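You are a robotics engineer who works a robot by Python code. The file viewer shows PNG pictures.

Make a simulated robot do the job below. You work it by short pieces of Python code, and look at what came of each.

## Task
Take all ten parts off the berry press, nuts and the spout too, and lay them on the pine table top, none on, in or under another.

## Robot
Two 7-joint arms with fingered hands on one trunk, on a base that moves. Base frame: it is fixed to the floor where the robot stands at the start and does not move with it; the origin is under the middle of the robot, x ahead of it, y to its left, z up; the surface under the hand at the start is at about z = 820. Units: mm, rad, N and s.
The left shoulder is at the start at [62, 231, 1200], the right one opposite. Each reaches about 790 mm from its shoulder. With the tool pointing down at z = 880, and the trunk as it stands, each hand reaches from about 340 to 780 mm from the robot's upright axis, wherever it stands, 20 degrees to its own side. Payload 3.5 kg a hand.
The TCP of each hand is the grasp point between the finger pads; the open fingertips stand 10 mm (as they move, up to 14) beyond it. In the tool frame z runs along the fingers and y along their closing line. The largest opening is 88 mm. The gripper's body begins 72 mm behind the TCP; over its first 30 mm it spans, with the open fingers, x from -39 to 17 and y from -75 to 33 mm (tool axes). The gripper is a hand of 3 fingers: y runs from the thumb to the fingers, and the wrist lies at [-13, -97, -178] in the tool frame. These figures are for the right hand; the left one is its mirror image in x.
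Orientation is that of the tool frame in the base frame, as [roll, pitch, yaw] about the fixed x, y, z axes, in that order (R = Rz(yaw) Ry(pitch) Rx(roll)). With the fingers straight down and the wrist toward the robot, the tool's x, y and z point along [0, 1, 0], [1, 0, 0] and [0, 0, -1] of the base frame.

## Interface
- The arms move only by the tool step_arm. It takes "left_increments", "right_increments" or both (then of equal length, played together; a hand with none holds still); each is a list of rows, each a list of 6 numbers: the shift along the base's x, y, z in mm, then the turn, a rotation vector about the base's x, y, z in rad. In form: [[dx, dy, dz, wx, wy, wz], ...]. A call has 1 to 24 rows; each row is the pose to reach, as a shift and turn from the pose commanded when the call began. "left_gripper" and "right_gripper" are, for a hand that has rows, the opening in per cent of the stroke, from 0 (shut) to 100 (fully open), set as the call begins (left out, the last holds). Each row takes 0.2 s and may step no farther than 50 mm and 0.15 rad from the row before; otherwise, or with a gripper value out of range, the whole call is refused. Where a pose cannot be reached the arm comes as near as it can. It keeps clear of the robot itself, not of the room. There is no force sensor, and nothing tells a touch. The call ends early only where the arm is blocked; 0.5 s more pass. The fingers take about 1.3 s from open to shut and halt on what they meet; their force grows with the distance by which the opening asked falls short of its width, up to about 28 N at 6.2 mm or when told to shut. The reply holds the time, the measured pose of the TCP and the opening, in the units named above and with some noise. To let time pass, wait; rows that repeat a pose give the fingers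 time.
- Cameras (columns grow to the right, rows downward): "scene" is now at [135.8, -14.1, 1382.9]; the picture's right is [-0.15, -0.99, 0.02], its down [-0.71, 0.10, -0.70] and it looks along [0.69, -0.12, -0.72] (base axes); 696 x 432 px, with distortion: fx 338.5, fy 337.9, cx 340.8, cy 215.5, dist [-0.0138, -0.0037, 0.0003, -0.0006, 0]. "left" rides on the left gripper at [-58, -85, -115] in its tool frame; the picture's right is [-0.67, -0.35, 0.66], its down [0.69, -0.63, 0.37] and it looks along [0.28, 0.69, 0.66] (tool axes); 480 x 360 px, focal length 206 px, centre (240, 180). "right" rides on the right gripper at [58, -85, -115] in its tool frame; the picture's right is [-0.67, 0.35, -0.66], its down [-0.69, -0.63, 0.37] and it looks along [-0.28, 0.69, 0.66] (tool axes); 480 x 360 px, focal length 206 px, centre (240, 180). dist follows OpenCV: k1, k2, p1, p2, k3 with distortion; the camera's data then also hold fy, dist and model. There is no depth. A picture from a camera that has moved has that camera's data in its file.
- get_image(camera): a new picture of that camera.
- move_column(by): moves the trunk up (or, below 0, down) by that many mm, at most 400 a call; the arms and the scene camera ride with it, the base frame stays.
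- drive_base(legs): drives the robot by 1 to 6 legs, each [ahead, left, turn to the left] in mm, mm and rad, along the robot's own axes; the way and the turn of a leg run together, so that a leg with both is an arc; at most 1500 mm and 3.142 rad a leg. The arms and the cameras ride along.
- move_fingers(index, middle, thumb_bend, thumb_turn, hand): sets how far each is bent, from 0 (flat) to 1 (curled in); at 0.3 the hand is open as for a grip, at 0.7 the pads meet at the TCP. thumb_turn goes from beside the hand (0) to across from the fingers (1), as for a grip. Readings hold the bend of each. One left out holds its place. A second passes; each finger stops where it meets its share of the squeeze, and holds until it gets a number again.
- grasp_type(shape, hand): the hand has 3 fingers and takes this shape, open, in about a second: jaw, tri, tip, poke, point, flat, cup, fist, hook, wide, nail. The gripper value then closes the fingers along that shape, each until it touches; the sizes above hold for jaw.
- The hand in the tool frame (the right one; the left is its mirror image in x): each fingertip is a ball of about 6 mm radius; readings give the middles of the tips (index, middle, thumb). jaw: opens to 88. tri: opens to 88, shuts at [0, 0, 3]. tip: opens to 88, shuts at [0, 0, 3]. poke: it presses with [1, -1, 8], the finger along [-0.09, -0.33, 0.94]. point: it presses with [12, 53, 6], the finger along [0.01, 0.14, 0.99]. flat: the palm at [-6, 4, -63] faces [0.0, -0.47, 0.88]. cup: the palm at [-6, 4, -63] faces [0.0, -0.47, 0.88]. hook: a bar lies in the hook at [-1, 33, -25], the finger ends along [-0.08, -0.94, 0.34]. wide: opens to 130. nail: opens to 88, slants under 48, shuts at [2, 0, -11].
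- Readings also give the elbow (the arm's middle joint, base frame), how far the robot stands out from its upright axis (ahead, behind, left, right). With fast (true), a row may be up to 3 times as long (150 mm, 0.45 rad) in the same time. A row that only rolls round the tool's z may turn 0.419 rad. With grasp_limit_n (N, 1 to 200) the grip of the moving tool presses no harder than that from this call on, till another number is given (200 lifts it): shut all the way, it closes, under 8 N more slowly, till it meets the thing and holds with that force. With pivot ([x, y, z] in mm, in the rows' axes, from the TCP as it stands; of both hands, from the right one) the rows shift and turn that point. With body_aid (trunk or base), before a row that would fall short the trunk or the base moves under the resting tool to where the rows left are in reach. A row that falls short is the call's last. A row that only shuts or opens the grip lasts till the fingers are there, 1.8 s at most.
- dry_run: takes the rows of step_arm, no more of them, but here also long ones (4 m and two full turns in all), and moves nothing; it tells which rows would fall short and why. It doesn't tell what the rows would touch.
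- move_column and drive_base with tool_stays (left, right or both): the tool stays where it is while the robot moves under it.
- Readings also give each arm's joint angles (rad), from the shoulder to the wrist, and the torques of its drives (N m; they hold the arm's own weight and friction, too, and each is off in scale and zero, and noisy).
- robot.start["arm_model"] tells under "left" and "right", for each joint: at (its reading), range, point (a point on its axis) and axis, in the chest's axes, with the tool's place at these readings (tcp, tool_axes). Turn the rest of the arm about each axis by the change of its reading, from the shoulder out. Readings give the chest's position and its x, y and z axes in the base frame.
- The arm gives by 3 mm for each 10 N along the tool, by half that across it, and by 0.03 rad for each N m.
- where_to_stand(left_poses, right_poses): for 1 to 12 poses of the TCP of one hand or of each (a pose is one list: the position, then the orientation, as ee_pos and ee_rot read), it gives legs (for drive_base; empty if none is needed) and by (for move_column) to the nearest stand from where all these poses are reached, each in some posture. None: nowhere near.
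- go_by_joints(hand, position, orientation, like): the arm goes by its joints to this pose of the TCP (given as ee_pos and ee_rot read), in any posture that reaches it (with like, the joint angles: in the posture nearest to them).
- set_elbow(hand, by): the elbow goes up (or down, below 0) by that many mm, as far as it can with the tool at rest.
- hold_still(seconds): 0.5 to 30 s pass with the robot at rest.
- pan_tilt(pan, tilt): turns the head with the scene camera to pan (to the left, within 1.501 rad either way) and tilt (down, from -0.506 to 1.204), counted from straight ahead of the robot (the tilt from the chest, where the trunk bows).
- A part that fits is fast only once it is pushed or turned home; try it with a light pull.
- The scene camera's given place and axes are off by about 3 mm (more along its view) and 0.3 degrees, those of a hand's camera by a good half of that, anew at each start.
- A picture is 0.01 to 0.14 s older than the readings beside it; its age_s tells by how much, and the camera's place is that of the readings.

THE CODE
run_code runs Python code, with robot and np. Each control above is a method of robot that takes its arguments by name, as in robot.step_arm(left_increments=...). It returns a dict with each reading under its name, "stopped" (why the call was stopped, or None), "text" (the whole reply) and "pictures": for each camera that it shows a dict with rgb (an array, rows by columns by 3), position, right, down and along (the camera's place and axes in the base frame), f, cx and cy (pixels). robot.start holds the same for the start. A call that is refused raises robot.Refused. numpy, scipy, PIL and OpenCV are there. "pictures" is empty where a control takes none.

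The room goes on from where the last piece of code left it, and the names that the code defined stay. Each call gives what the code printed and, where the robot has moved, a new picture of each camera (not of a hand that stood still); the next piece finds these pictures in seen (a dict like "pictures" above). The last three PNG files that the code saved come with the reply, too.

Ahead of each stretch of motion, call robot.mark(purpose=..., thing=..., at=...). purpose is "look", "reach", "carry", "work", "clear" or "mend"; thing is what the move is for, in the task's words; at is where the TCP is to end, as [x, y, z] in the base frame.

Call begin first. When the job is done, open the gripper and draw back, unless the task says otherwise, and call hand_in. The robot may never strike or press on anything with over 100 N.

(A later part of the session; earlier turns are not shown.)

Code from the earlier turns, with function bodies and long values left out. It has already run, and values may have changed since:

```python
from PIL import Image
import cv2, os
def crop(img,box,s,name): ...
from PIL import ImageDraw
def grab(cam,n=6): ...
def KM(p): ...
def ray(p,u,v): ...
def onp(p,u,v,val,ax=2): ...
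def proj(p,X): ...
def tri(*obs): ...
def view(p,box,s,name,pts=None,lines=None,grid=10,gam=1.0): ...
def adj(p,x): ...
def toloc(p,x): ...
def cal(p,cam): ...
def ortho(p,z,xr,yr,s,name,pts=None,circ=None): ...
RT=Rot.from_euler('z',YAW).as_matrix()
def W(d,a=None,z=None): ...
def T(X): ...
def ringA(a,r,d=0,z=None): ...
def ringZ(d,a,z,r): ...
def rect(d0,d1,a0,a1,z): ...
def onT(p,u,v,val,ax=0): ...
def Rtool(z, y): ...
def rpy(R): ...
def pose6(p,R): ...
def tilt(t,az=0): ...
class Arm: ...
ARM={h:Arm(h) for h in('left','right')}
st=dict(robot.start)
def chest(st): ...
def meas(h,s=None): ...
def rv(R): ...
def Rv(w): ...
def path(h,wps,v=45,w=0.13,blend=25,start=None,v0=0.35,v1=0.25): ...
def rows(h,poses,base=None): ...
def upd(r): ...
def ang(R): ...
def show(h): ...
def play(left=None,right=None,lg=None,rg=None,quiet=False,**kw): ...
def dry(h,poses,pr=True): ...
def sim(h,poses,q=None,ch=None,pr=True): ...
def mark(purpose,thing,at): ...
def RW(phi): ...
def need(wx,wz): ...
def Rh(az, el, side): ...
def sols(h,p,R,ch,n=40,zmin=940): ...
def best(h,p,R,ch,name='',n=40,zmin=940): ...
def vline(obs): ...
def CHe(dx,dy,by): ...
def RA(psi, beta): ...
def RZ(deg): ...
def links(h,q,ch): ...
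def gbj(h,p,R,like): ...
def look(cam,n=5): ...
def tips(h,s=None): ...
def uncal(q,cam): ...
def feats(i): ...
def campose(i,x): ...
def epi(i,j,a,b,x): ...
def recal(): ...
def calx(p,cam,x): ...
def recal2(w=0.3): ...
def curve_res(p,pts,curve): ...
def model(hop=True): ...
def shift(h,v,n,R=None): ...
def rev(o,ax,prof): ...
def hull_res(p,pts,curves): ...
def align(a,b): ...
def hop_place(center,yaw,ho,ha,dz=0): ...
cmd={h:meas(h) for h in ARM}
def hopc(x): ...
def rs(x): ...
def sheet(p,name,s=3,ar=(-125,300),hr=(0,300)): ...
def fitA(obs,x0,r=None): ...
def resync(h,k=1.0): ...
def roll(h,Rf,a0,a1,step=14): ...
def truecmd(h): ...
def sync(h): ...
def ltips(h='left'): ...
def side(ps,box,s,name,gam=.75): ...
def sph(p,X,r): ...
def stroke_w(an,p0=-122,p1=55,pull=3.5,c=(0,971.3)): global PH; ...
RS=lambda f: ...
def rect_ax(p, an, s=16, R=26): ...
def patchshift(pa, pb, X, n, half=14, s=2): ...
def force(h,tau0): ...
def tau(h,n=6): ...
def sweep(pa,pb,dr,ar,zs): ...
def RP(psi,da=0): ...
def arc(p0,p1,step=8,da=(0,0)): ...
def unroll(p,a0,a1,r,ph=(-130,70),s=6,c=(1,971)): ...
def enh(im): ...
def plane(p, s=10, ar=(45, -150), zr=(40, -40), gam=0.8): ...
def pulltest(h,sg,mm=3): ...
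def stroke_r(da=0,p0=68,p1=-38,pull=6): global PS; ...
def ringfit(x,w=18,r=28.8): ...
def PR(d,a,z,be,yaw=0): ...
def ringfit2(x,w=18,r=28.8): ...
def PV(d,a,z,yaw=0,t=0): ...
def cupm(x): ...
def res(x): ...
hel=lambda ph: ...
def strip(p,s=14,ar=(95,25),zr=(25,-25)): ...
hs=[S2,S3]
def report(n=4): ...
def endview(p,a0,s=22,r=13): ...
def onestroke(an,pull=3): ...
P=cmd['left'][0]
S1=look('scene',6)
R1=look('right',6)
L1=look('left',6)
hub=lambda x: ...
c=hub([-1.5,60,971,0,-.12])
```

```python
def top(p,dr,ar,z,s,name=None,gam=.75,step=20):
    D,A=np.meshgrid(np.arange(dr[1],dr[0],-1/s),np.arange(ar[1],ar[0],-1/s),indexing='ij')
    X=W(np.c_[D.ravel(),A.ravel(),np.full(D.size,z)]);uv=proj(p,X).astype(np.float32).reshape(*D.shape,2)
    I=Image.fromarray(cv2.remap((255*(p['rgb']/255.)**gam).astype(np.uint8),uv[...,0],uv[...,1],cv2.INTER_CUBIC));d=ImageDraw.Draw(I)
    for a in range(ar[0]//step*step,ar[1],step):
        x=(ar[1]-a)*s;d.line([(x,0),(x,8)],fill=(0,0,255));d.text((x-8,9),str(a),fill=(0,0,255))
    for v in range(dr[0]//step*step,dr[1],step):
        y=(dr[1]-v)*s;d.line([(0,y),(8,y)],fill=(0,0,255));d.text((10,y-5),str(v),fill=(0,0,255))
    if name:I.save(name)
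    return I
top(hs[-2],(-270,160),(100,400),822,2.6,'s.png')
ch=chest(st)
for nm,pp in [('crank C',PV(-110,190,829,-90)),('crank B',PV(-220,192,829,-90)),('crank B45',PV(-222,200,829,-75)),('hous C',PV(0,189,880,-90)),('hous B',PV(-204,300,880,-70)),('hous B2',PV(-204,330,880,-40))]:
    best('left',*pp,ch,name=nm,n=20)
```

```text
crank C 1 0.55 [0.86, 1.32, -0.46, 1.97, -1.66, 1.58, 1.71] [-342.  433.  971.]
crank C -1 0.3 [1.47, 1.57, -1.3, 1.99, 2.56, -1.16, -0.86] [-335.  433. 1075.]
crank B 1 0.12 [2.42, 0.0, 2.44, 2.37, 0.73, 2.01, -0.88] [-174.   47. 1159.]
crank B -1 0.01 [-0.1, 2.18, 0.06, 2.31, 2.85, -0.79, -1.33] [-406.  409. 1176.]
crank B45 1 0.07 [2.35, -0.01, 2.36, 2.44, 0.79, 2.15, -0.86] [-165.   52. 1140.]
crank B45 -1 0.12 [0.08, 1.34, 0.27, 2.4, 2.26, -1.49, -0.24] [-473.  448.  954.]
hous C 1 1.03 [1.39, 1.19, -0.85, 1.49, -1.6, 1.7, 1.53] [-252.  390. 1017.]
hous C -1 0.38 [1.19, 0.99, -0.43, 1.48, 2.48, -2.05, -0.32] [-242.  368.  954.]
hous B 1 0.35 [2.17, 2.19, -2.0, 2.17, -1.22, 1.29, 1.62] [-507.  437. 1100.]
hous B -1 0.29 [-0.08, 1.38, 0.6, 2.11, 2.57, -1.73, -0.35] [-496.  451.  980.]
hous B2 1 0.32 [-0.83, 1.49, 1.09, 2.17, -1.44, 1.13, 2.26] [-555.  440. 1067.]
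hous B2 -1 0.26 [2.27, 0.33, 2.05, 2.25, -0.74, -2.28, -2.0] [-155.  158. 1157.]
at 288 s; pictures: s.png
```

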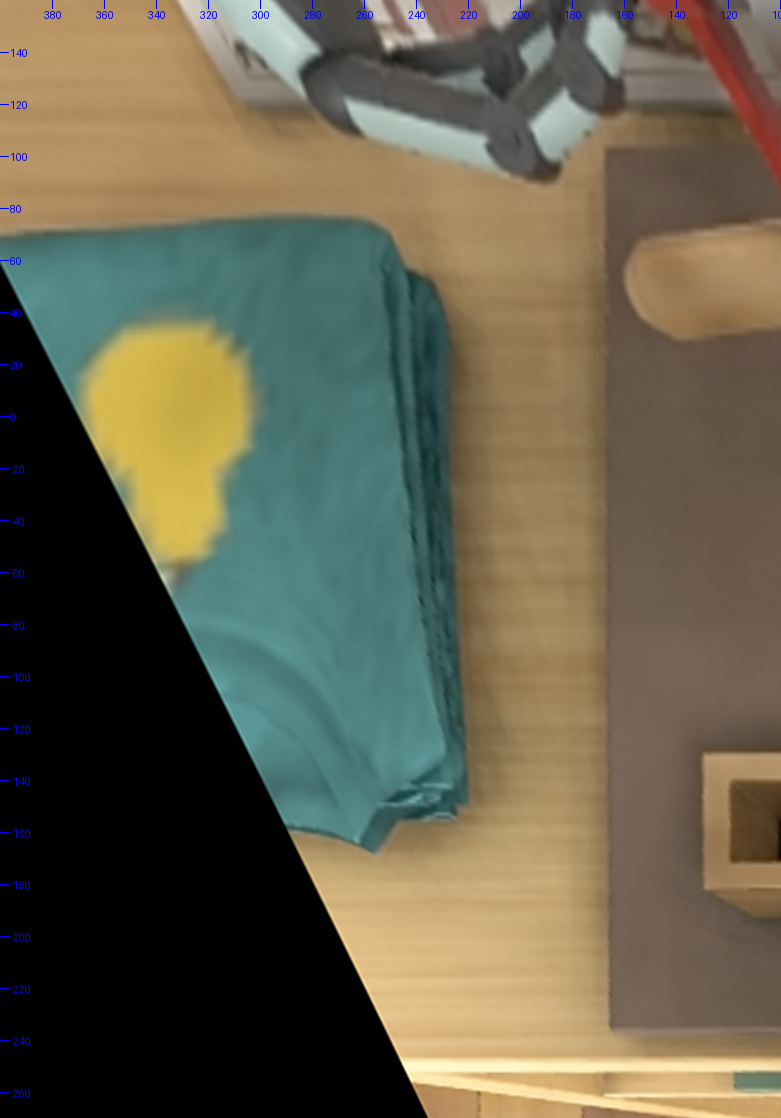

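```python
R90=RW(-90)
def crankpts(p,R):
    # hub centre at tool (2,0,3); arm along +x, handle along -z
    return T(np.array([p+R@np.array(v,float) for v in [(2,0,9),(97,0,9),(89,12,-68),(101,0,-68),(89,-12,-68)]]))
def trypath(h,w,start=None,q=None,v=34,ww=.12,every=2,extra=None,ch=None):
    ps=path(h,w,v=v,w=ww,start=start);ch=ch or chest(st);o=sim(h,ps,q=q,ch=ch,pr=False)
    for i,((p,R),(qq,e,er,el)) in enumerate(zip(ps,o)):
        if i%every==0 or i==len(ps)-1:
            L=links(h,qq,ch);print(T(p).round(),[round(float(x),2) for x in qq],round(e,1),round(er,2),el.round(),'wr',L['wr'].round(),'cam',L['cam'].round(),extra(p,R) if extra else '')
    return ps,o
s0=(W(-1,92,973),R90)
Rf=RZ(-90)@tilt(0,0)
mid=lambda u:Rv(rv(Rf@R90.T)*u)@R90
w=[(W(-15,115,975),mid(.08)),(W(-100,180,930),mid(.62)),(W(-135,190,862),mid(.93)),(W(-135,190,832),Rf)]
ps,o=trypath('left',w,s0,extra=lambda p,R:crankpts(p,R)[[1,3]].round().tolist())
print(robot.start['arm_model']['left']['range'])
```

```text
[ -6. 100. 974.] [1.45, 1.51, -1.4, 1.97, -2.15, -0.5, -0.84] 0.0 0.0 [-322.  430. 1062.] wr [-96. 282. 964.] cam [ -89.  216. 1033.] [[-3.0, 94.0, 877.0], [-0.0, 172.0, 875.0]]
[-23. 121. 971.] [1.61, 1.56, -1.59, 1.9, -2.35, -0.71, -0.69] 0.0 0.0 [-329.  429. 1084.] wr [-90. 313. 974.] cam [ -99.  239. 1035.] [[-8.0, 126.0, 875.0], [4.0, 202.0, 884.0]]
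[-40. 134. 962.] [1.75, 1.57, -1.76, 1.84, -2.46, -0.88, -0.67] 0.0 0.0 [-329.  426. 1099.] wr [-83. 331. 984.] cam [-109.  253. 1031.] [[-11.0, 149.0, 870.0], [8.0, 221.0, 891.0]]
[-58. 148. 952.] [1.89, 1.58, -1.89, 1.8, -2.56, -1.02, -0.7] 0.0 0.0 [-329.  423. 1113.] wr [-78. 344. 997.] cam [-121.  265. 1029.] [[-14.0, 169.0, 868.0], [11.0, 234.0, 901.0]]
[-75. 161. 943.] [1.99, 1.59, -1.98, 1.78, -2.67, -1.13, -0.74] 0.0 0.0 [-333.  421. 1124.] wr [ -77.  352. 1012.] cam [-133.  276. 1028.] [[-18.0, 186.0, 869.0], [10.0, 243.0, 913.0]]
[-92. 174. 934.] [2.12, 1.6, -2.09, 1.79, -2.78, -1.19, -0.81] 0.0 0.0 [-339.  419. 1136.] wr [ -81.  353. 1028.] cam [-147.  285. 1026.] [[-23.0, 200.0, 871.0], [6.0, 246.0, 927.0]]
[-107.  182.  917.] [2.32, 1.58, -2.32, 1.83, -2.85, -1.19, -0.97] 1.7 0.01 [-339.  412. 1156.] wr [ -87.  345. 1036.] cam [-160.  287. 1017.] [[-26.0, 206.0, 867.0], [-1.0, 240.0, 932.0]]
[-119.  185.  893.] [2.5, 1.51, -2.56, 1.89, -2.85, -1.12, -1.19] 11.8 0.07 [-332.  398. 1180.] wr [ -94.  329. 1034.] cam [-170.  281. 1002.] [[-30.0, 204.0, 857.0], [-10.0, 226.0, 928.0]]
[-132.  189.  869.] [2.58, 1.47, -2.56, 1.96, -2.85, -1.03, -1.35] 69.3 0.19 [-331.  389. 1195.] wr [ -97.  295. 1056.] cam [-171.  255. 1011.] [[-37.0, 199.0, 847.0], [-24.0, 209.0, 923.0]]
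[-135.  190.  841.] [2.63, 1.41, -2.56, 2.03, -2.85, -0.9, -1.54] 113.8 0.26 [-321.  375. 1210.] wr [-101.  259. 1066.] cam [-171.  228. 1009.] [[-38.0, 192.0, 829.0], [-32.0, 194.0, 906.0]]
[-135.  190.  832.] [2.64, 1.38, -2.56, 2.05, -2.85, -0.86, -1.61] 125.1 0.28 [-317.  370. 1214.] wr [-103.  247. 1067.] cam [-171.  219. 1006.] [[-38.0, 190.0, 823.0], [-34.0, 190.0, 900.0]]
[[-1.15192, 2.96706], [-0.40143, 2.56563], [-2.56563, 2.56563], [0.03491, 2.51327], [-2.86234, 2.86234], [-2.86234, 2.86234], [-3.00197, 3.00197]]
at 288 s; pictures: none, as the robot has not moved
```

```python
def fkp(h,q,ch):
    c,Rc=ch;t,R,Ps,As=ARM[h].fk(q);return c+Rc@t,Rc@R
ch=chest(st)
qa=sim('left',[(W(-1,63,973),R90),(W(-1,95,973),R90)],pr=False)[-1][0];print(qa)
for dd in(-150,-130):
  for yaw in(-90,-78,90,75):
    pp=PV(dd if yaw<0 else dd+87,190,832,yaw)
    so=[s for s in sols('left',*pp,ch,30,940)]
    for b in(1,-1):
        x=[s for s in so if s[1][5]*b>0 and s[0]>.15]
        if x:
            m,q,el=min(x,key=lambda s:np.abs(s[1]-qa).max());print(dd,yaw,b,round(m,2),[round(float(v),2) for v in q],el.round(),np.abs(q-qa).max().round(2))
```

```text
[ 1.4  1.5 -1.3  2.  -2.1 -0.4 -0.9]
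-150 -90 1 0.36 [1.77, 1.7, -1.69, 2.15, -1.11, 1.02, 1.64] [-363.  434. 1110.] 2.56
-150 -90 -1 0.39 [0.91, 1.58, -0.65, 2.13, 2.47, -1.29, -0.67] [-374.  447. 1036.] 4.54
-150 -78 1 0.17 [-0.35, 2.4, 0.25, 2.11, -0.29, 0.65, 1.32] [-354.  371. 1202.] 2.24
-150 -78 -1 0.31 [0.88, 1.67, -0.67, 2.2, 2.36, -1.08, -0.56] [-390.  449. 1056.] 4.43
-150 90 -1 0.33 [1.78, 1.07, -1.49, 2.0, 2.38, -2.53, -2.53] [-205.  342. 1074.] 4.45
-150 75 -1 0.25 [1.67, 1.11, -1.37, 2.11, 2.21, -2.54, -2.75] [-218.  358. 1055.] 4.28
-130 -90 1 0.44 [1.36, 1.62, -1.18, 2.07, -1.24, 1.16, 1.68] [-353.  439. 1074.] 2.6
-130 -90 -1 0.44 [0.79, 1.38, -0.42, 2.04, 2.42, -1.54, -0.5] [-359.  440.  980.] 4.49
-130 -78 1 0.2 [-0.5, 2.36, 0.44, 2.03, -0.43, 0.7, 1.44] [-347.  380. 1185.] 2.36
-130 -78 -1 0.4 [0.65, 1.33, -0.24, 2.11, 2.27, -1.51, -0.27] [-376.  440.  958.] 4.34
-130 90 1 0.15 [1.83, 1.04, -1.54, 1.91, -2.71, 2.44, -1.39] [-199.  332. 1081.] 2.89
-130 90 -1 0.27 [1.93, 1.04, -1.67, 1.91, 2.26, -2.29, -2.74] [-198.  325. 1102.] 4.33
-130 75 1 0.2 [1.89, 1.1, -1.63, 2.02, -2.66, 2.22, -1.41] [-209.  341. 1097.] 2.67
at 288 s; pictures: none, as the robot has not moved
```

```python
qb=np.array([1.36,1.62,-1.18,2.07,-1.24,1.16,1.68])
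for u in np.linspace(0,1,9):
    p,R=fkp('left',qa+(qb-qa)*u,ch);print(T(p).round(),'x',(R[:,0]@RT).round(2),'z',(R[:,2]@RT).round(2),crankpts(p,R)[[1,3]].round().tolist())
for up in (0,131,250):
  c2=(ch[0]+[0,0,up],ch[1])
  for nm,(d,a,z,yaw) in dict(j0=(-195,185,829,10),j45=(-165,185,829,45),c0=(10,193,880,0),c30=(10,193,880,-35),c50=(10,193,880,-60),cr=(-130,190,829,-72)).items():
    Rf=RZ(yaw)@tilt(0,0);mid=lambda u:Rv(rv(Rf@R90.T)*u)@R90
    ps=path('left',[(W(d*.7,a,z+70),mid(.7)),(W(d,a,z),Rf)],start=(W(-1,95,973),R90),v=34)
    q0=sim('left',[(W(-1,95,973),R90)]*2,q=qa,ch=c2,pr=False)[-1][0]
    o=sim('left',ps,q=q0,ch=c2,pr=False)
    print(up,nm,round(max(x[1] for x in o),1),round(max(x[2] for x in o),2),[round(float(v),2) for v in o[-1][0]],o[-1][3].round())
```

```text
[ -1.  95. 973.] x [-0.  0. -1.] z [-0. -1. -0.] [[-1.0, 86.0, 876.0], [-1.0, 163.0, 872.0]]
[ 26. 116. 968.] x [-0.4 -0.3 -0.9] z [ 0.2 -1.   0.2] [[-13.0, 82.0, 885.0], [-30.0, 155.0, 867.0]]
[ 47. 140. 951.] x [-0.7 -0.5 -0.5] z [ 0.5 -0.8  0.3] [[-13.0, 80.0, 904.0], [-52.0, 142.0, 880.0]]
[ 54. 164. 925.] x [-0.7 -0.8 -0.1] z [ 0.7 -0.6  0.2] [[-2.0, 85.0, 922.0], [-61.0, 131.0, 905.0]]
[ 46. 185. 892.] x [-0.4 -0.8  0.4] z [ 0.9 -0.4  0. ] [[18.0, 99.0, 929.0], [-54.0, 127.0, 930.0]]
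[ 21. 198. 860.] x [ 0.1 -0.8  0.6] z [ 0.9 -0.2 -0.3] [[34.0, 122.0, 919.0], [-37.0, 134.0, 946.0]]
[-20. 203. 836.] x [ 0.5 -0.6  0.7] z [ 0.8 -0.  -0.7] [[37.0, 148.0, 892.0], [-20.0, 149.0, 945.0]]
[-72. 200. 825.] x [ 0.9 -0.3  0.4] z [ 0.4  0.  -0.9] [[16.0, 172.0, 857.0], [-14.0, 169.0, 928.0]]
[-129.  190.  833.] x [ 1. -0.  0.] z [ 0.  0. -1.] [[-32.0, 189.0, 825.0], [-28.0, 189.0, 902.0]]
0 j0 143.4 0.34 [2.58, 1.94, -2.46, 2.5, -2.76, 1.42, -1.94] [-434.  440. 1121.]
0 j45 56.1 0.13 [2.6, 1.06, -2.53, 2.5, -2.53, 1.43, -0.85] [-257.  299. 1239.]
0 c0 210.7 0.53 [2.19, 1.4, -1.96, 2.05, -2.21, 0.98, -2.21] [-287.  386. 1157.]
0 c30 147.4 0.33 [2.75, 1.12, -2.56, 1.93, -2.85, -0.27, -1.14] [-289.  307. 1260.]
0 c50 56.7 0.12 [2.54, 1.14, -2.56, 1.68, -2.85, -0.7, -1.27] [-262.  324. 1221.]
0 cr 180.1 0.39 [2.78, 1.47, -2.56, 2.17, -2.85, -0.65, -1.45] [-348.  381. 1219.]
131 j0 76.0 0.45 [2.15, 0.84, -2.56, 2.5, -2.85, 1.41, -0.82] [-177.  276. 1263.]
131 j45 65.3 0.16 [2.14, 0.73, -2.56, 2.43, -2.85, 1.48, -0.48] [-161.  246. 1255.]
131 c0 0.1 0.0 [1.84, 1.26, -1.94, 1.98, -2.63, 0.86, -1.86] [-247.  381. 1220.]
131 c30 2.1 0.0 [2.2, 1.11, -2.53, 1.8, -1.86, -0.02, -2.46] [-225.  336. 1282.]
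131 c50 4.9 0.01 [2.17, 1.04, -2.56, 1.61, -2.67, -0.49, -1.72] [-211.  324. 1275.]
131 cr 7.2 0.02 [2.07, 1.28, -2.56, 2.02, -2.78, -0.26, -2.18] [-259.  380. 1255.]
250 j0 125.5 0.51 [-0.42, 0.71, -0.1, 2.3, -2.85, 1.2, -2.84] [-637.  325. 1093.]
250 j45 178.6 0.64 [1.83, 0.48, -2.56, 2.09, -2.85, 1.41, -0.31] [-140.  204. 1265.]
250 c0 13.8 0.03 [1.34, 1.13, -1.61, 1.75, -2.85, 0.85, -1.9] [-253.  384. 1227.]
250 c30 0.0 0.0 [1.62, 1.09, -2.04, 1.59, -2.32, 0.12, -2.35] [-222.  363. 1272.]
250 c50 0.0 0.0 [1.81, 0.91, -2.42, 1.38, -2.49, -0.45, -2.02] [-185.  317. 1296.]
250 cr 0.0 0.0 [1.58, 1.12, -2.29, 1.73, -2.53, -0.25, -2.55] [-236.  376. 1265.]
at 288 s; pictures: none, as the robot has not moved
```

```python
def cand(d,a,z,yaw,lift=70):
    Rf=RZ(yaw)@tilt(0,0);mid=lambda u:Rv(rv(Rf@R90.T)*u)@R90
    return path('left',[(W(-1,95,973),R90),(W(d*.7,a,z+lift+20),mid(.7)),(W(d,a,z+30),mid(.95)),(W(d,a,z),Rf)],v=34)
for c in [(-130,190,829,-90),(-60,190,829,-90),(-130,180,829,-75),(-40,190,829,90),(10,193,880,0),(10,193,880,-45),(10,193,880,-90),(-195,185,829,10)]:
    ps=cand(*c);ps=[ps[int(round(i))] for i in np.linspace(0,len(ps)-1,min(24,len(ps)))]
    r=robot.dry_run(left_increments=rows('left',ps));print(c,r['text'][:420].replace('\n',' | '));print()
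```

```text
(-130, 190, 829, -90) left hand would fall short: row 15, 16, 17, 18, 19 (row 15: joint 3, 5 at its end (1 is at the shoulder); short by 14.0 mm and 0.105 rad; another posture of the arm reaches the last pose; with body_aid the robot looks for a place from which the rows are in reach) | left fingertips at the last pose, as now bent (base frame): [[453.0, 122.0, 826.0], [467.0, 121.0, 825.0], [464.0, 177.0, 827.0]]

(-60, 190, 829, -90) left hand would fall short: row 17, 18, 19 (row 17: joint 3, 5 at its end (1 is at the shoulder); short by 8.0 mm and 0.052 rad; another posture of the arm reaches the last pose; with body_aid the robot looks for a place from which the rows are in reach) | left fingertips at the last pose, as now bent (base frame): [[522.0, 115.0, 826.0], [536.0, 113.0, 825.0], [534.0, 169.0, 827.0]]

(-130, 180, 829, -75) left hand would fall short: row 13, 14, 15, 16, 17, 18 (row 13: joint 3, 5 at its end (1 is at the shoulder); short by 17.0 mm and 0.122 rad; another posture of the arm reaches the last pose; with body_aid the robot looks for a place from which the rows are in reach) | left fingertips at the last pose, as now bent (base frame): [[459.0, 111.0, 826.0], [473.0, 113.0, 825.0], [456.0, 166.0, 827.0]]

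(-40, 190, 829, 90) every row is in reach | left fingertips at the last pose, as now bent (base frame): [[558.0, 165.0, 826.0], [544.0, 167.0, 825.0], [547.0, 111.0, 827.0]]

(10, 193, 880, 0) left hand would fall short: row 7, 8, 9, 10, 11, 12, 13, 14, 15 (row 7: joint 3, 5 at its end (1 is at the shoulder); short by 6.0 mm and 0.07 rad; another posture of the arm reaches the last pose; with body_aid the robot looks for a place from which the rows are in reach) | left fingertips at the last pose, as now bent (base frame): [[627.0, 128.0, 877.0], [628.0, 142.0, 876.0], [573.0, 139.0, 878.0]]

(10, 193, 880, -45) left hand would fall short: row 11, 12, 13, 14, 15, 16 (row 11: joint 3, 5 at its end (1 is at the shoulder); short by 3.0 mm and 0.035 rad; another posture of the arm reaches the last pose; with body_aid the robot looks for a place from which the rows are in reach) | left fingertips at the last pose, as now bent (base frame): [[613.0, 112.0, 877.0], [624.0, 121.0, 876.0], [583.0, 158.0, 878.0]]

(10, 193, 880, -90) every row is in reach | left fingertips at the last pose, as now bent (base frame): [[592.0, 110.0, 877.0], [606.0, 108.0, 876.0], [603.0, 164.0, 878.0]]

(-195, 185, 829, 10) left hand would fall short: row 6, 7, 8, 9, 10, 11, 12, 13, 14, 15 (row 6: joint 3, 5 at its end (1 is at the shoulder); short by 17.0 mm and 0.105 rad; the last pose is in reach with the trunk moved by 100.0 mm; with body_aid the robot looks for a place from which the rows are in reach) | left fingertips at the last pose, as now bent (base frame): [[423.0, 148.0, 826.0], [422.0, 162.0, 825.0], [368.0, 149.0, 827.0]]
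at 288 s; pictures: scene
```

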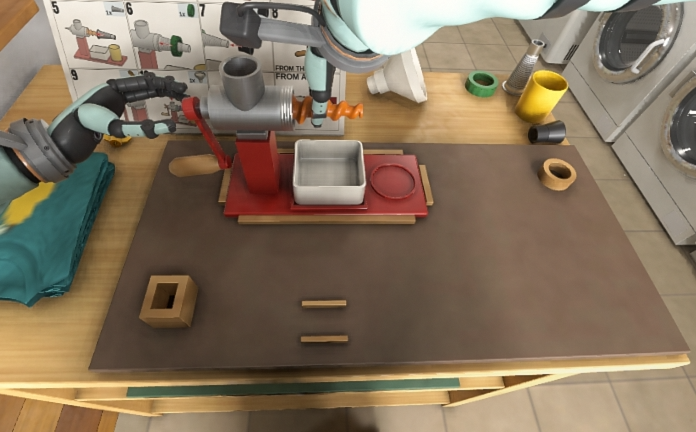

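```python
Rf=RZ(90)@tilt(0,0);mid=lambda u:Rv(rv(Rf@R90.T)*u)@R90
wcr=[(W(-1,92,973),R90),(W(-12,130,972),mid(.15)),(W(-45,188,935),mid(.62)),(W(-58,190,868),mid(.96)),(W(-58,190,842),Rf)]
ps,o=trypath('left',wcr,(W(-1,63,973),R90),q=qa,extra=lambda p,R:crankpts(p,R)[[1,3]].round().tolist(),every=1)
dry('left',ps[2:])
```

```text
[ -1.  81. 973.] [1.38, 1.46, -1.3, 2.01, -2.02, -0.39, -1.01] 0.0 0.0 [-314.  427. 1047.] wr [-98. 258. 961.] cam [ -86.  195. 1031.] [[-1.0, 72.0, 876.0], [-1.0, 149.0, 872.0]]
[ -4. 103. 973.] [1.42, 1.55, -1.34, 2.05, -2.06, -0.33, -0.95] 0.0 0.0 [-333.  433. 1065.] wr [-111.  276.  975.] cam [ -92.  210. 1041.] [[-9.0, 99.0, 875.0], [-13.0, 176.0, 876.0]]
[ -8. 117. 972.] [1.46, 1.63, -1.36, 2.11, -2.08, -0.2, -0.95] 0.0 0.0 [-351.  437. 1081.] wr [-126.  282.  993.] cam [ -98.  213. 1054.] [[-20.0, 120.0, 876.0], [-29.0, 196.0, 882.0]]
[-12. 130. 971.] [1.57, 1.69, -1.44, 2.16, -2.11, -0.06, -0.92] 0.0 0.0 [-365.  438. 1097.] wr [-139.  284. 1011.] cam [-102.  214. 1065.] [[-31.0, 138.0, 876.0], [-45.0, 213.0, 888.0]]
[-17. 138. 967.] [1.64, 1.73, -1.48, 2.21, -2.11, 0.1, -0.96] 0.0 0.0 [-375.  438. 1107.] wr [-149.  279. 1026.] cam [-104.  209. 1072.] [[-42.0, 151.0, 874.0], [-60.0, 223.0, 892.0]]
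[-20. 145. 962.] [1.69, 1.76, -1.48, 2.25, -2.12, 0.28, -0.99] 0.0 0.0 [-381.  438. 1112.] wr [-158.  272. 1040.] cam [-105.  202. 1078.] [[-53.0, 162.0, 872.0], [-75.0, 232.0, 897.0]]
[-24. 152. 958.] [1.73, 1.77, -1.47, 2.29, -2.14, 0.46, -1.02] 0.0 0.0 [-384.  438. 1116.] wr [-164.  264. 1054.] cam [-104.  195. 1083.] [[-65.0, 172.0, 872.0], [-89.0, 239.0, 902.0]]
[-28. 159. 954.] [1.77, 1.77, -1.46, 2.31, -2.16, 0.65, -1.05] 0.0 0.0 [-383.  437. 1120.] wr [-168.  254. 1066.] cam [-102.  188. 1086.] [[-76.0, 182.0, 872.0], [-102.0, 245.0, 908.0]]
[-32. 166. 949.] [1.81, 1.75, -1.45, 2.33, -2.18, 0.84, -1.07] 0.0 0.0 [-379.  435. 1122.] wr [-170.  243. 1077.] cam [ -98.  181. 1088.] [[-87.0, 191.0, 872.0], [-115.0, 249.0, 915.0]]
[-36. 173. 945.] [1.85, 1.73, -1.45, 2.34, -2.2, 1.03, -1.1] 0.0 0.0 [-371.  432. 1125.] wr [-169.  232. 1086.] cam [ -93.  174. 1088.] [[-98.0, 199.0, 874.0], [-126.0, 252.0, 922.0]]
[-40. 180. 940.] [1.89, 1.69, -1.46, 2.33, -2.23, 1.21, -1.13] 0.0 0.0 [-360.  429. 1128.] wr [-166.  220. 1094.] cam [ -87.  168. 1087.] [[-108.0, 206.0, 876.0], [-137.0, 254.0, 929.0]]
[-44. 186. 935.] [1.94, 1.64, -1.48, 2.32, -2.27, 1.39, -1.15] 0.0 0.0 [-347.  424. 1131.] wr [-161.  207. 1100.] cam [ -79.  161. 1083.] [[-118.0, 212.0, 877.0], [-146.0, 254.0, 936.0]]
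[-47. 188. 925.] [1.98, 1.57, -1.52, 2.31, -2.31, 1.55, -1.15] 0.0 0.0 [-327.  415. 1135.] wr [-153.  189. 1098.] cam [ -69.  151. 1073.] [[-126.0, 213.0, 875.0], [-152.0, 248.0, 938.0]]
[-49. 189. 914.] [2.03, 1.49, -1.58, 2.28, -2.35, 1.69, -1.15] 0.0 0.0 [-305.  403. 1140.] wr [-142.  171. 1093.] cam [ -58.  140. 1060.] [[-133.0, 211.0, 871.0], [-157.0, 240.0, 938.0]]
[-51. 189. 903.] [2.08, 1.4, -1.65, 2.24, -2.36, 1.81, -1.13] 0.0 0.0 [-283.  388. 1146.] wr [-130.  153. 1086.] cam [ -47.  130. 1046.] [[-140.0, 208.0, 867.0], [-160.0, 231.0, 937.0]]
[-53. 189. 892.] [2.13, 1.31, -1.74, 2.19, -2.35, 1.89, -1.12] 0.0 0.0 [-263.  371. 1154.] wr [-117.  136. 1077.] cam [ -35.  122. 1029.] [[-145.0, 204.0, 863.0], [-162.0, 221.0, 936.0]]
[-56. 190. 881.] [2.17, 1.22, -1.82, 2.12, -2.33, 1.96, -1.11] 0.0 0.0 [-244.  351. 1160.] wr [-102.  119. 1065.] cam [ -23.  114. 1011.] [[-150.0, 200.0, 859.0], [-163.0, 210.0, 934.0]]
[-57. 190. 870.] [2.19, 1.14, -1.88, 2.06, -2.3, 2.01, -1.1] 0.0 0.0 [-227.  333. 1162.] wr [ -88.  106. 1052.] cam [-13. 109. 993.] [[-153.0, 195.0, 854.0], [-162.0, 201.0, 930.0]]
[-58. 190. 855.] [2.17, 1.07, -1.91, 2.01, -2.28, 2.04, -1.08] 0.0 0.0 [-213.  319. 1158.] wr [ -77.   98. 1034.] cam [ -5. 106. 973.] [[-155.0, 192.0, 843.0], [-161.0, 194.0, 920.0]]
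[-58. 190. 842.] [2.16, 1.03, -1.94, 1.98, -2.27, 2.04, -1.07] 0.0 0.0 [-205.  310. 1152.] wr [ -71.   93. 1020.] cam [ -0. 105. 957.] [[-155.0, 190.0, 833.0], [-159.0, 190.0, 910.0]]
18 every row is in reach
at 288 s; pictures: scene
```

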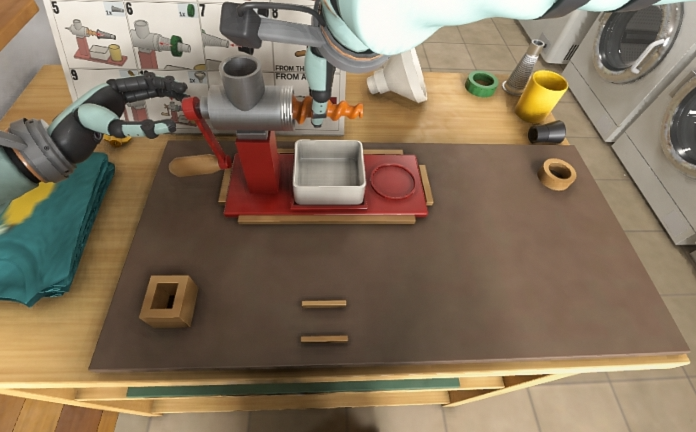

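```python
play(left=path('left',[(W(-1.5,62.6,972.6),R90)],v=12),quiet=True)
play(left=[cmd['left']],lg=0,grasp_limit_n=18);ltips()
La=look('left',3)
mark('carry','crank',W(-110,190,829))
play(left=path('left',[(W(-1.2,91,972.6),R90)],v=12));ltips()
S1=look('scene',6);R1=look('right',6);L1=look('left',6)
view(S1,(110,70,250,190),8,'s.png',gam=.7)
side([La,L1],(120,170,320,330),4,'l.png',gam=.6)
```

```text
left T [ -0.8  62.9 973.7] err [0.7 0.3 1.1] rot err [ 0.2  0.3 -0.2] grip 17.2 q [1.32, 1.43, -1.21, 2.04, -1.96, -0.3, -1.12] elbow [-309.6  425.5 1038.4] t 290.5
[[-6.1, 12.3, 3.3], [9.1, 16.5, 3.0], [-2.1, -13.0, 1.8]] [array([ 11.5,  59.6, 979.7]), array([ 15.6,  59.9, 964.5]), array([-13.8,  61.1, 975.9])]
left T [ -2.1  91.5 972. ] err [-0.9  0.5 -0.6] rot err [ 0.2  0.3 -0.2] grip 7.1 q [1.38, 1.5, -1.31, 2.01, -2.07, -0.42, -0.93] elbow [-324.7  428.2 1053.9] t 292.0
[[-4.7, 5.2, 2.9], [8.8, 9.1, 1.9], [-0.3, -4.1, 1.4]] [array([  3.1,  88.6, 976.7]), array([  6.9,  89.7, 963.1]), array([ -6.2,  90.2, 972.3])]
at 292 s; pictures: scene, left, s.png, l.png
```

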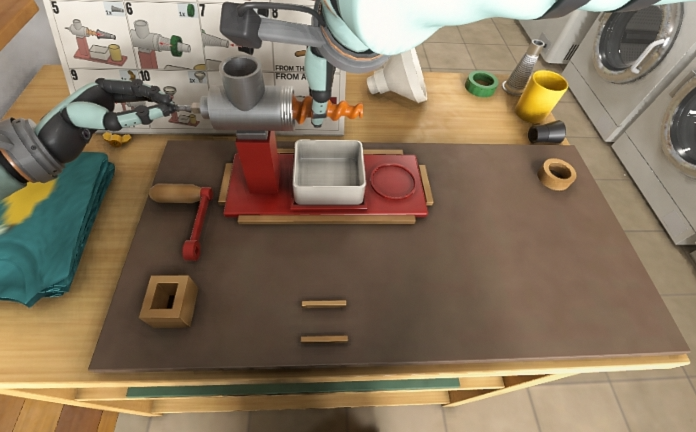

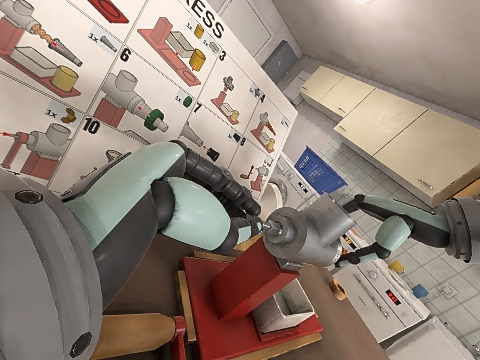

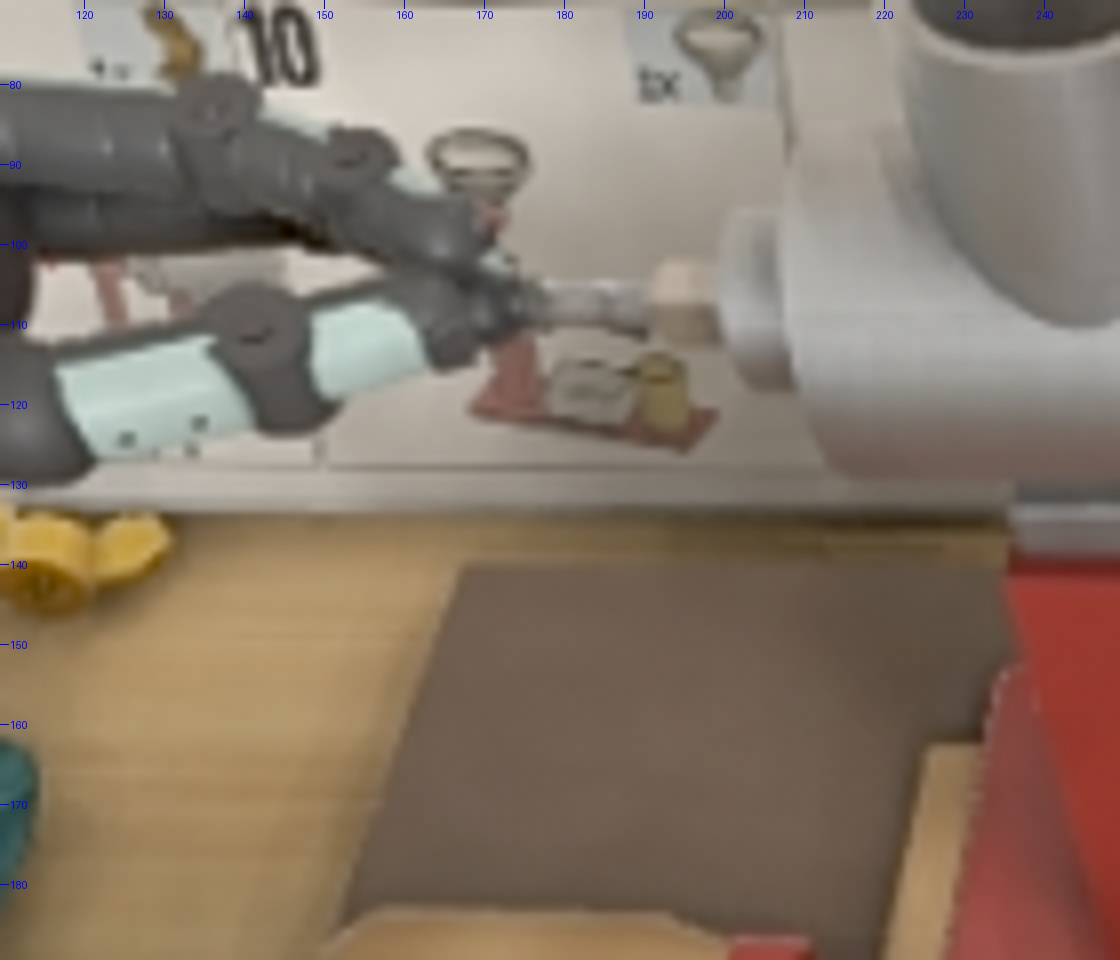

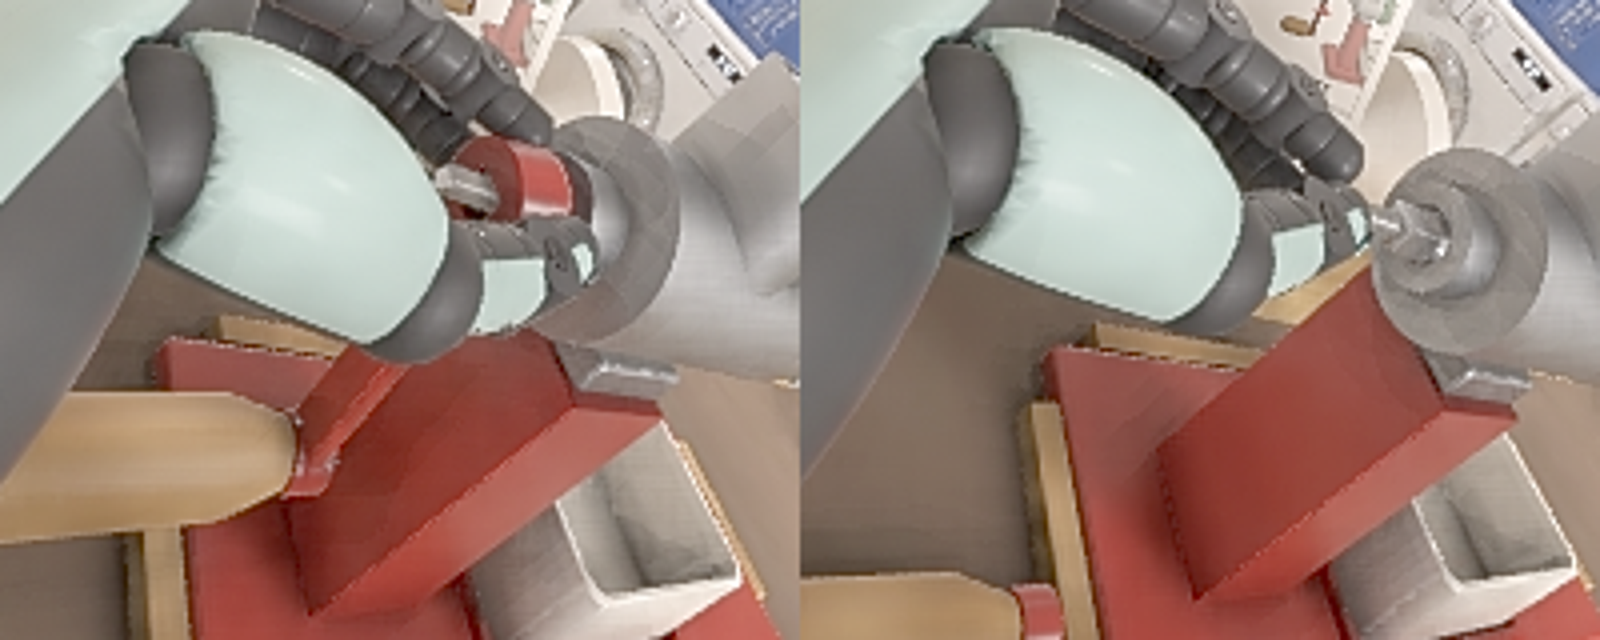

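```python
sync('right');print(T(cmd['right'][0]));ltips('right')
mark('work','auger',W(0.3,-106,973.5))
tr1=np.array(st['right_joint torques'])
play(right=path('right',[PR(0.3,-106,973.3,10)],v=12));ltips('right')
S1=look('scene',6);R1=look('right',6)
Image.fromarray(strip(S1,6,(85,-175),(40,-30))).save('s.png')
view(R1,(110,110,350,320),5,'r.png',pts=np.array(tips('right')),gam=.7)
```

```text
[  0.2 -68.6 974.1]
[[0.4, 14.6, 3.3], [-11.1, 14.8, 3.0], [-3.9, -17.9, 2.6]] [array([ 15.4, -67.5, 971. ]), array([ 15.6, -78.9, 969.3]), array([-17.1, -71.9, 971. ])]
right T [  -0.9 -105.7  974.4] err [-1.2  0.3  1.1] rot err [0.  0.2 0.1] grip 18.4 q [2.19, 1.11, -1.49, 2.09, 1.78, -1.55, 2.17] elbow [-141.4 -433.6 1173.4] t 293.6
[[0.9, 15.5, 2.5], [-11.1, 14.8, 3.0], [-2.5, -17.9, 1.8]] [array([  14.6, -104.4,  972. ]), array([  13.9, -116.1,  969.5]), array([ -18.8, -107.9,  972.3])]
at 295 s; pictures: scene, right, left, s.png, r.png
```

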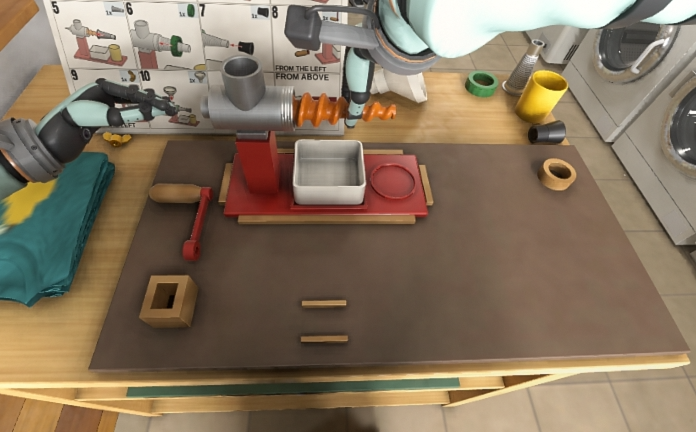

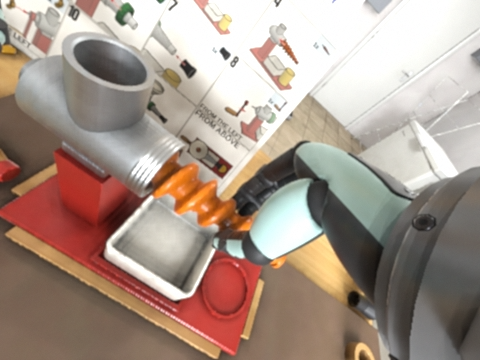

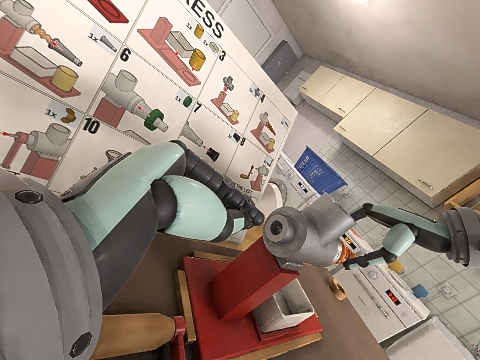

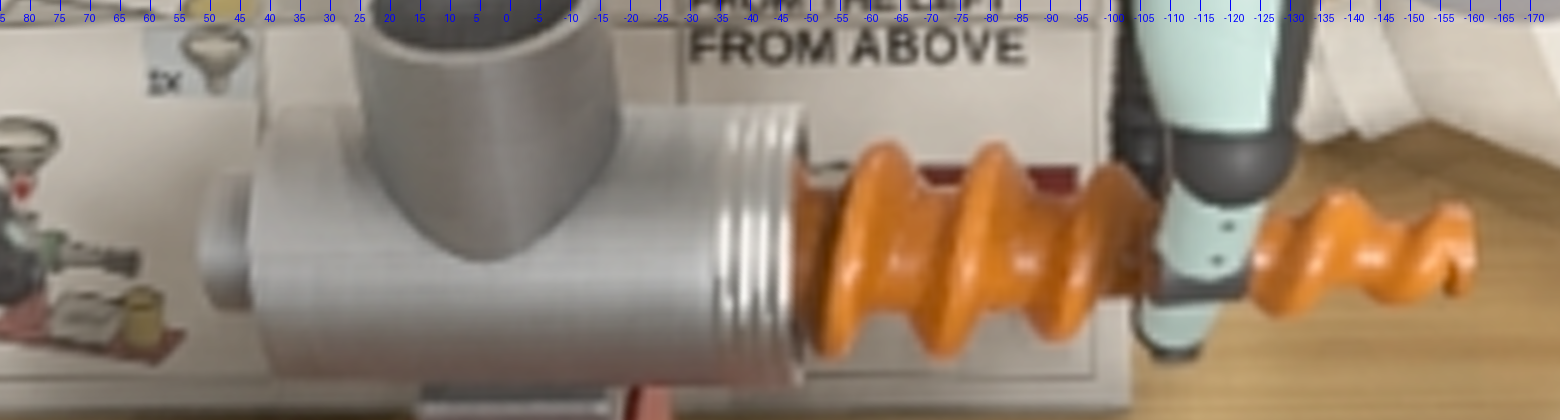

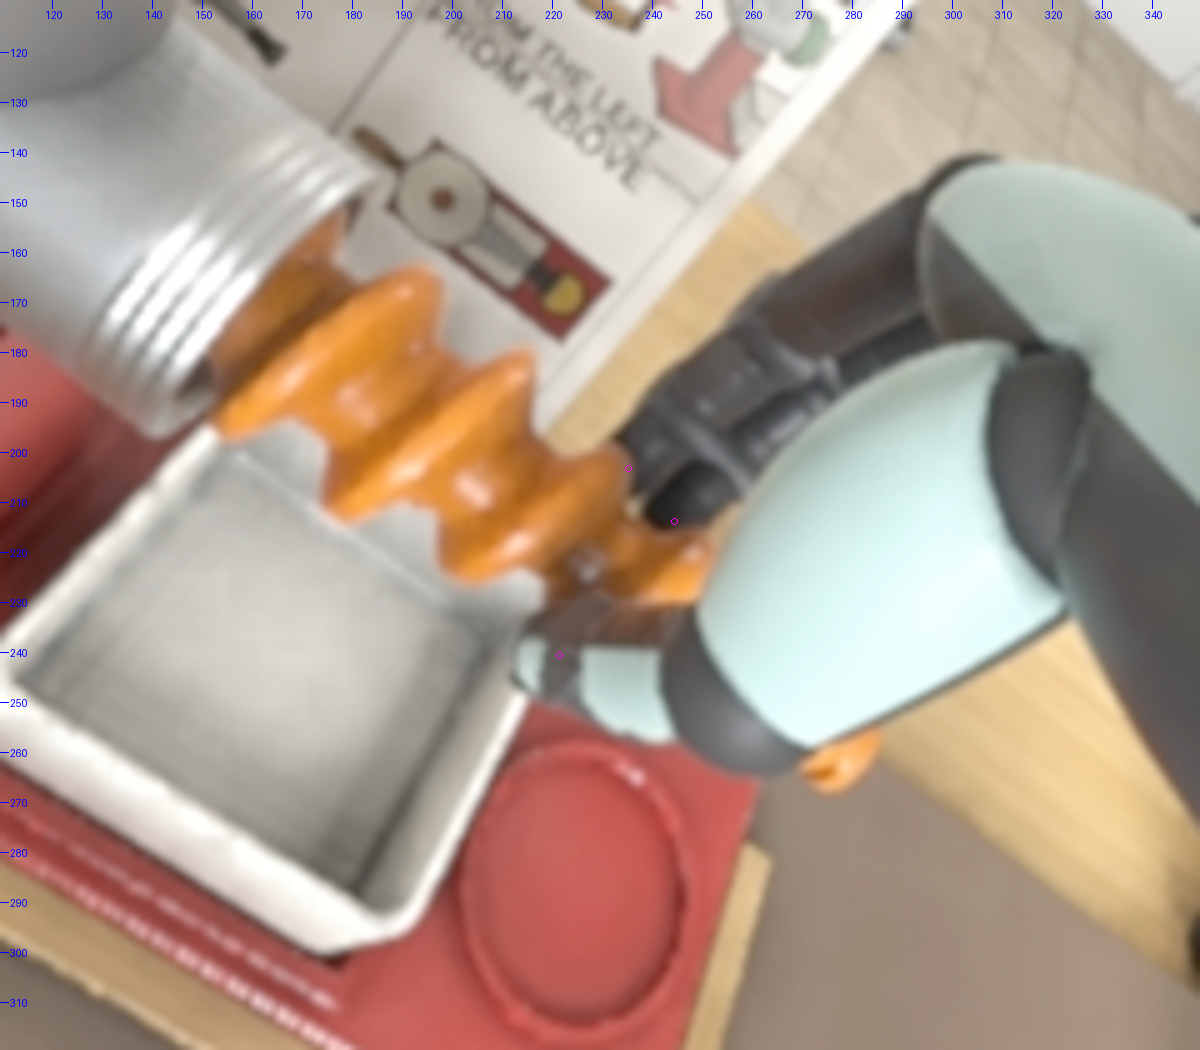

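```python
mark('reach','auger',W(0.3,-67,972.5))
play(right=[cmd['right']]*3+path('right',[PR(0.3,-67,972.3,5)],v=16),rg=56,quiet=True)
play(right=[cmd['right']],rg=0,grasp_limit_n=20);ltips('right')
S1=look('scene',6);R1=look('right',6);ltips('right')
Image.fromarray(strip(S1,6,(85,-175),(40,-30))).save('s.png')
view(R1,(130,110,350,320),5,'r.png',pts=np.array(tips('right')),gam=.7)
```

```text
right T [  0.6 -66.3 973.1] err [0.3 0.7 0.8] rot err [ 0. -0.  0.] grip 28.3 q [2.26, 0.93, -1.53, 1.97, 1.84, -1.64, 2.22] elbow [-127.6 -381.3 1188. ] t 299.7
[[4.3, 20.9, 2.6], [-10.1, 20.3, 3.5], [-0.5, -23.1, 2.1]] [array([ 21.5, -61.8, 970.9]), array([ 20.9, -76.1, 968.7]), array([-22.5, -66.7, 971. ])]
[[4.3, 20.9, 2.6], [-10.1, 20.3, 3.5], [-0.5, -23.1, 2.1]] [array([ 21.5, -61.8, 970.9]), array([ 20.9, -76.1, 968.7]), array([-22.5, -66.7, 971. ])]
at 300 s; pictures: scene, right, s.png, r.png
```

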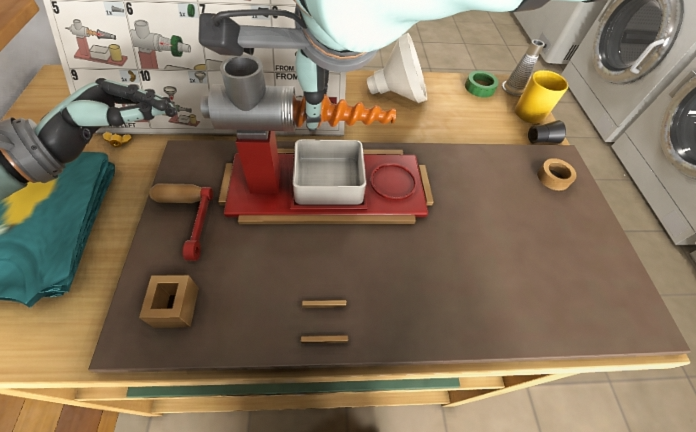

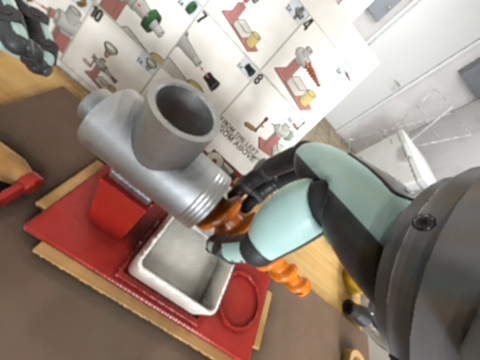

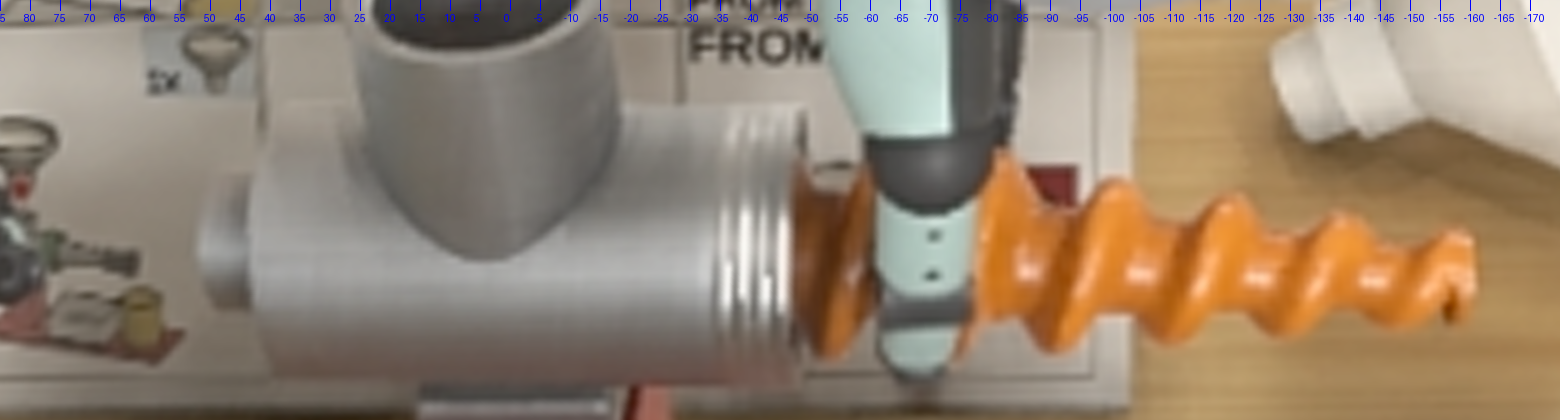

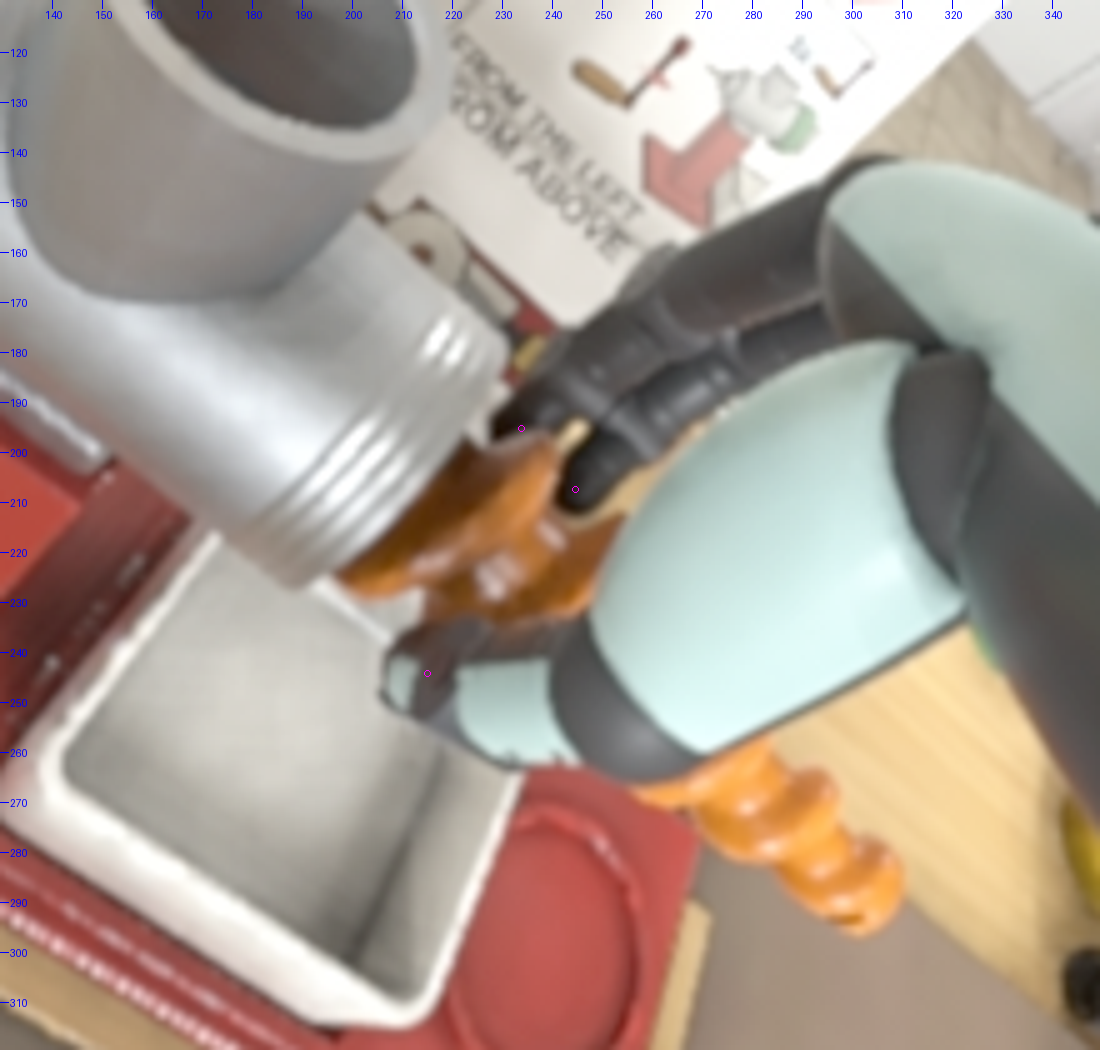

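```python
top(S1,(70,330),(-520,-90),822,3,'s2.png')
mark('carry','auger',W(160,-335,840))
play(right=path('right',[PR(0.3,-85,973.2,2.5),PR(0.3,-150,973.4,2)],v=18));ltips('right')
S1=look('scene',6);R1=look('right',6)
Image.fromarray(strip(S1,6,(5,-255),(40,-30))).save('s.png')
view(R1,(90,90,350,320),4.5,'r.png',pts=np.array(tips('right')),gam=.7)
```

```text
right T [  -0.4 -150.7  972.8] err [-0.7 -0.7 -0.6] rot err [0.  0.  0.1] grip 27.6 q [2.23, 1.18, -1.54, 2.13, 1.85, -1.65, 2.1] elbow [-153.  -451.9 1181.7] t 301.6
[[4.1, 19.6, 3.7], [-9.5, 19.2, 2.9], [-0.5, -23.1, 2.1]] [array([  19.2, -146.4,  969.2]), array([  18.8, -160. ,  969.6]), array([ -23.5, -151.1,  970.7])]
at 302 s; pictures: scene, right, s2.png, s.png, r.png
```

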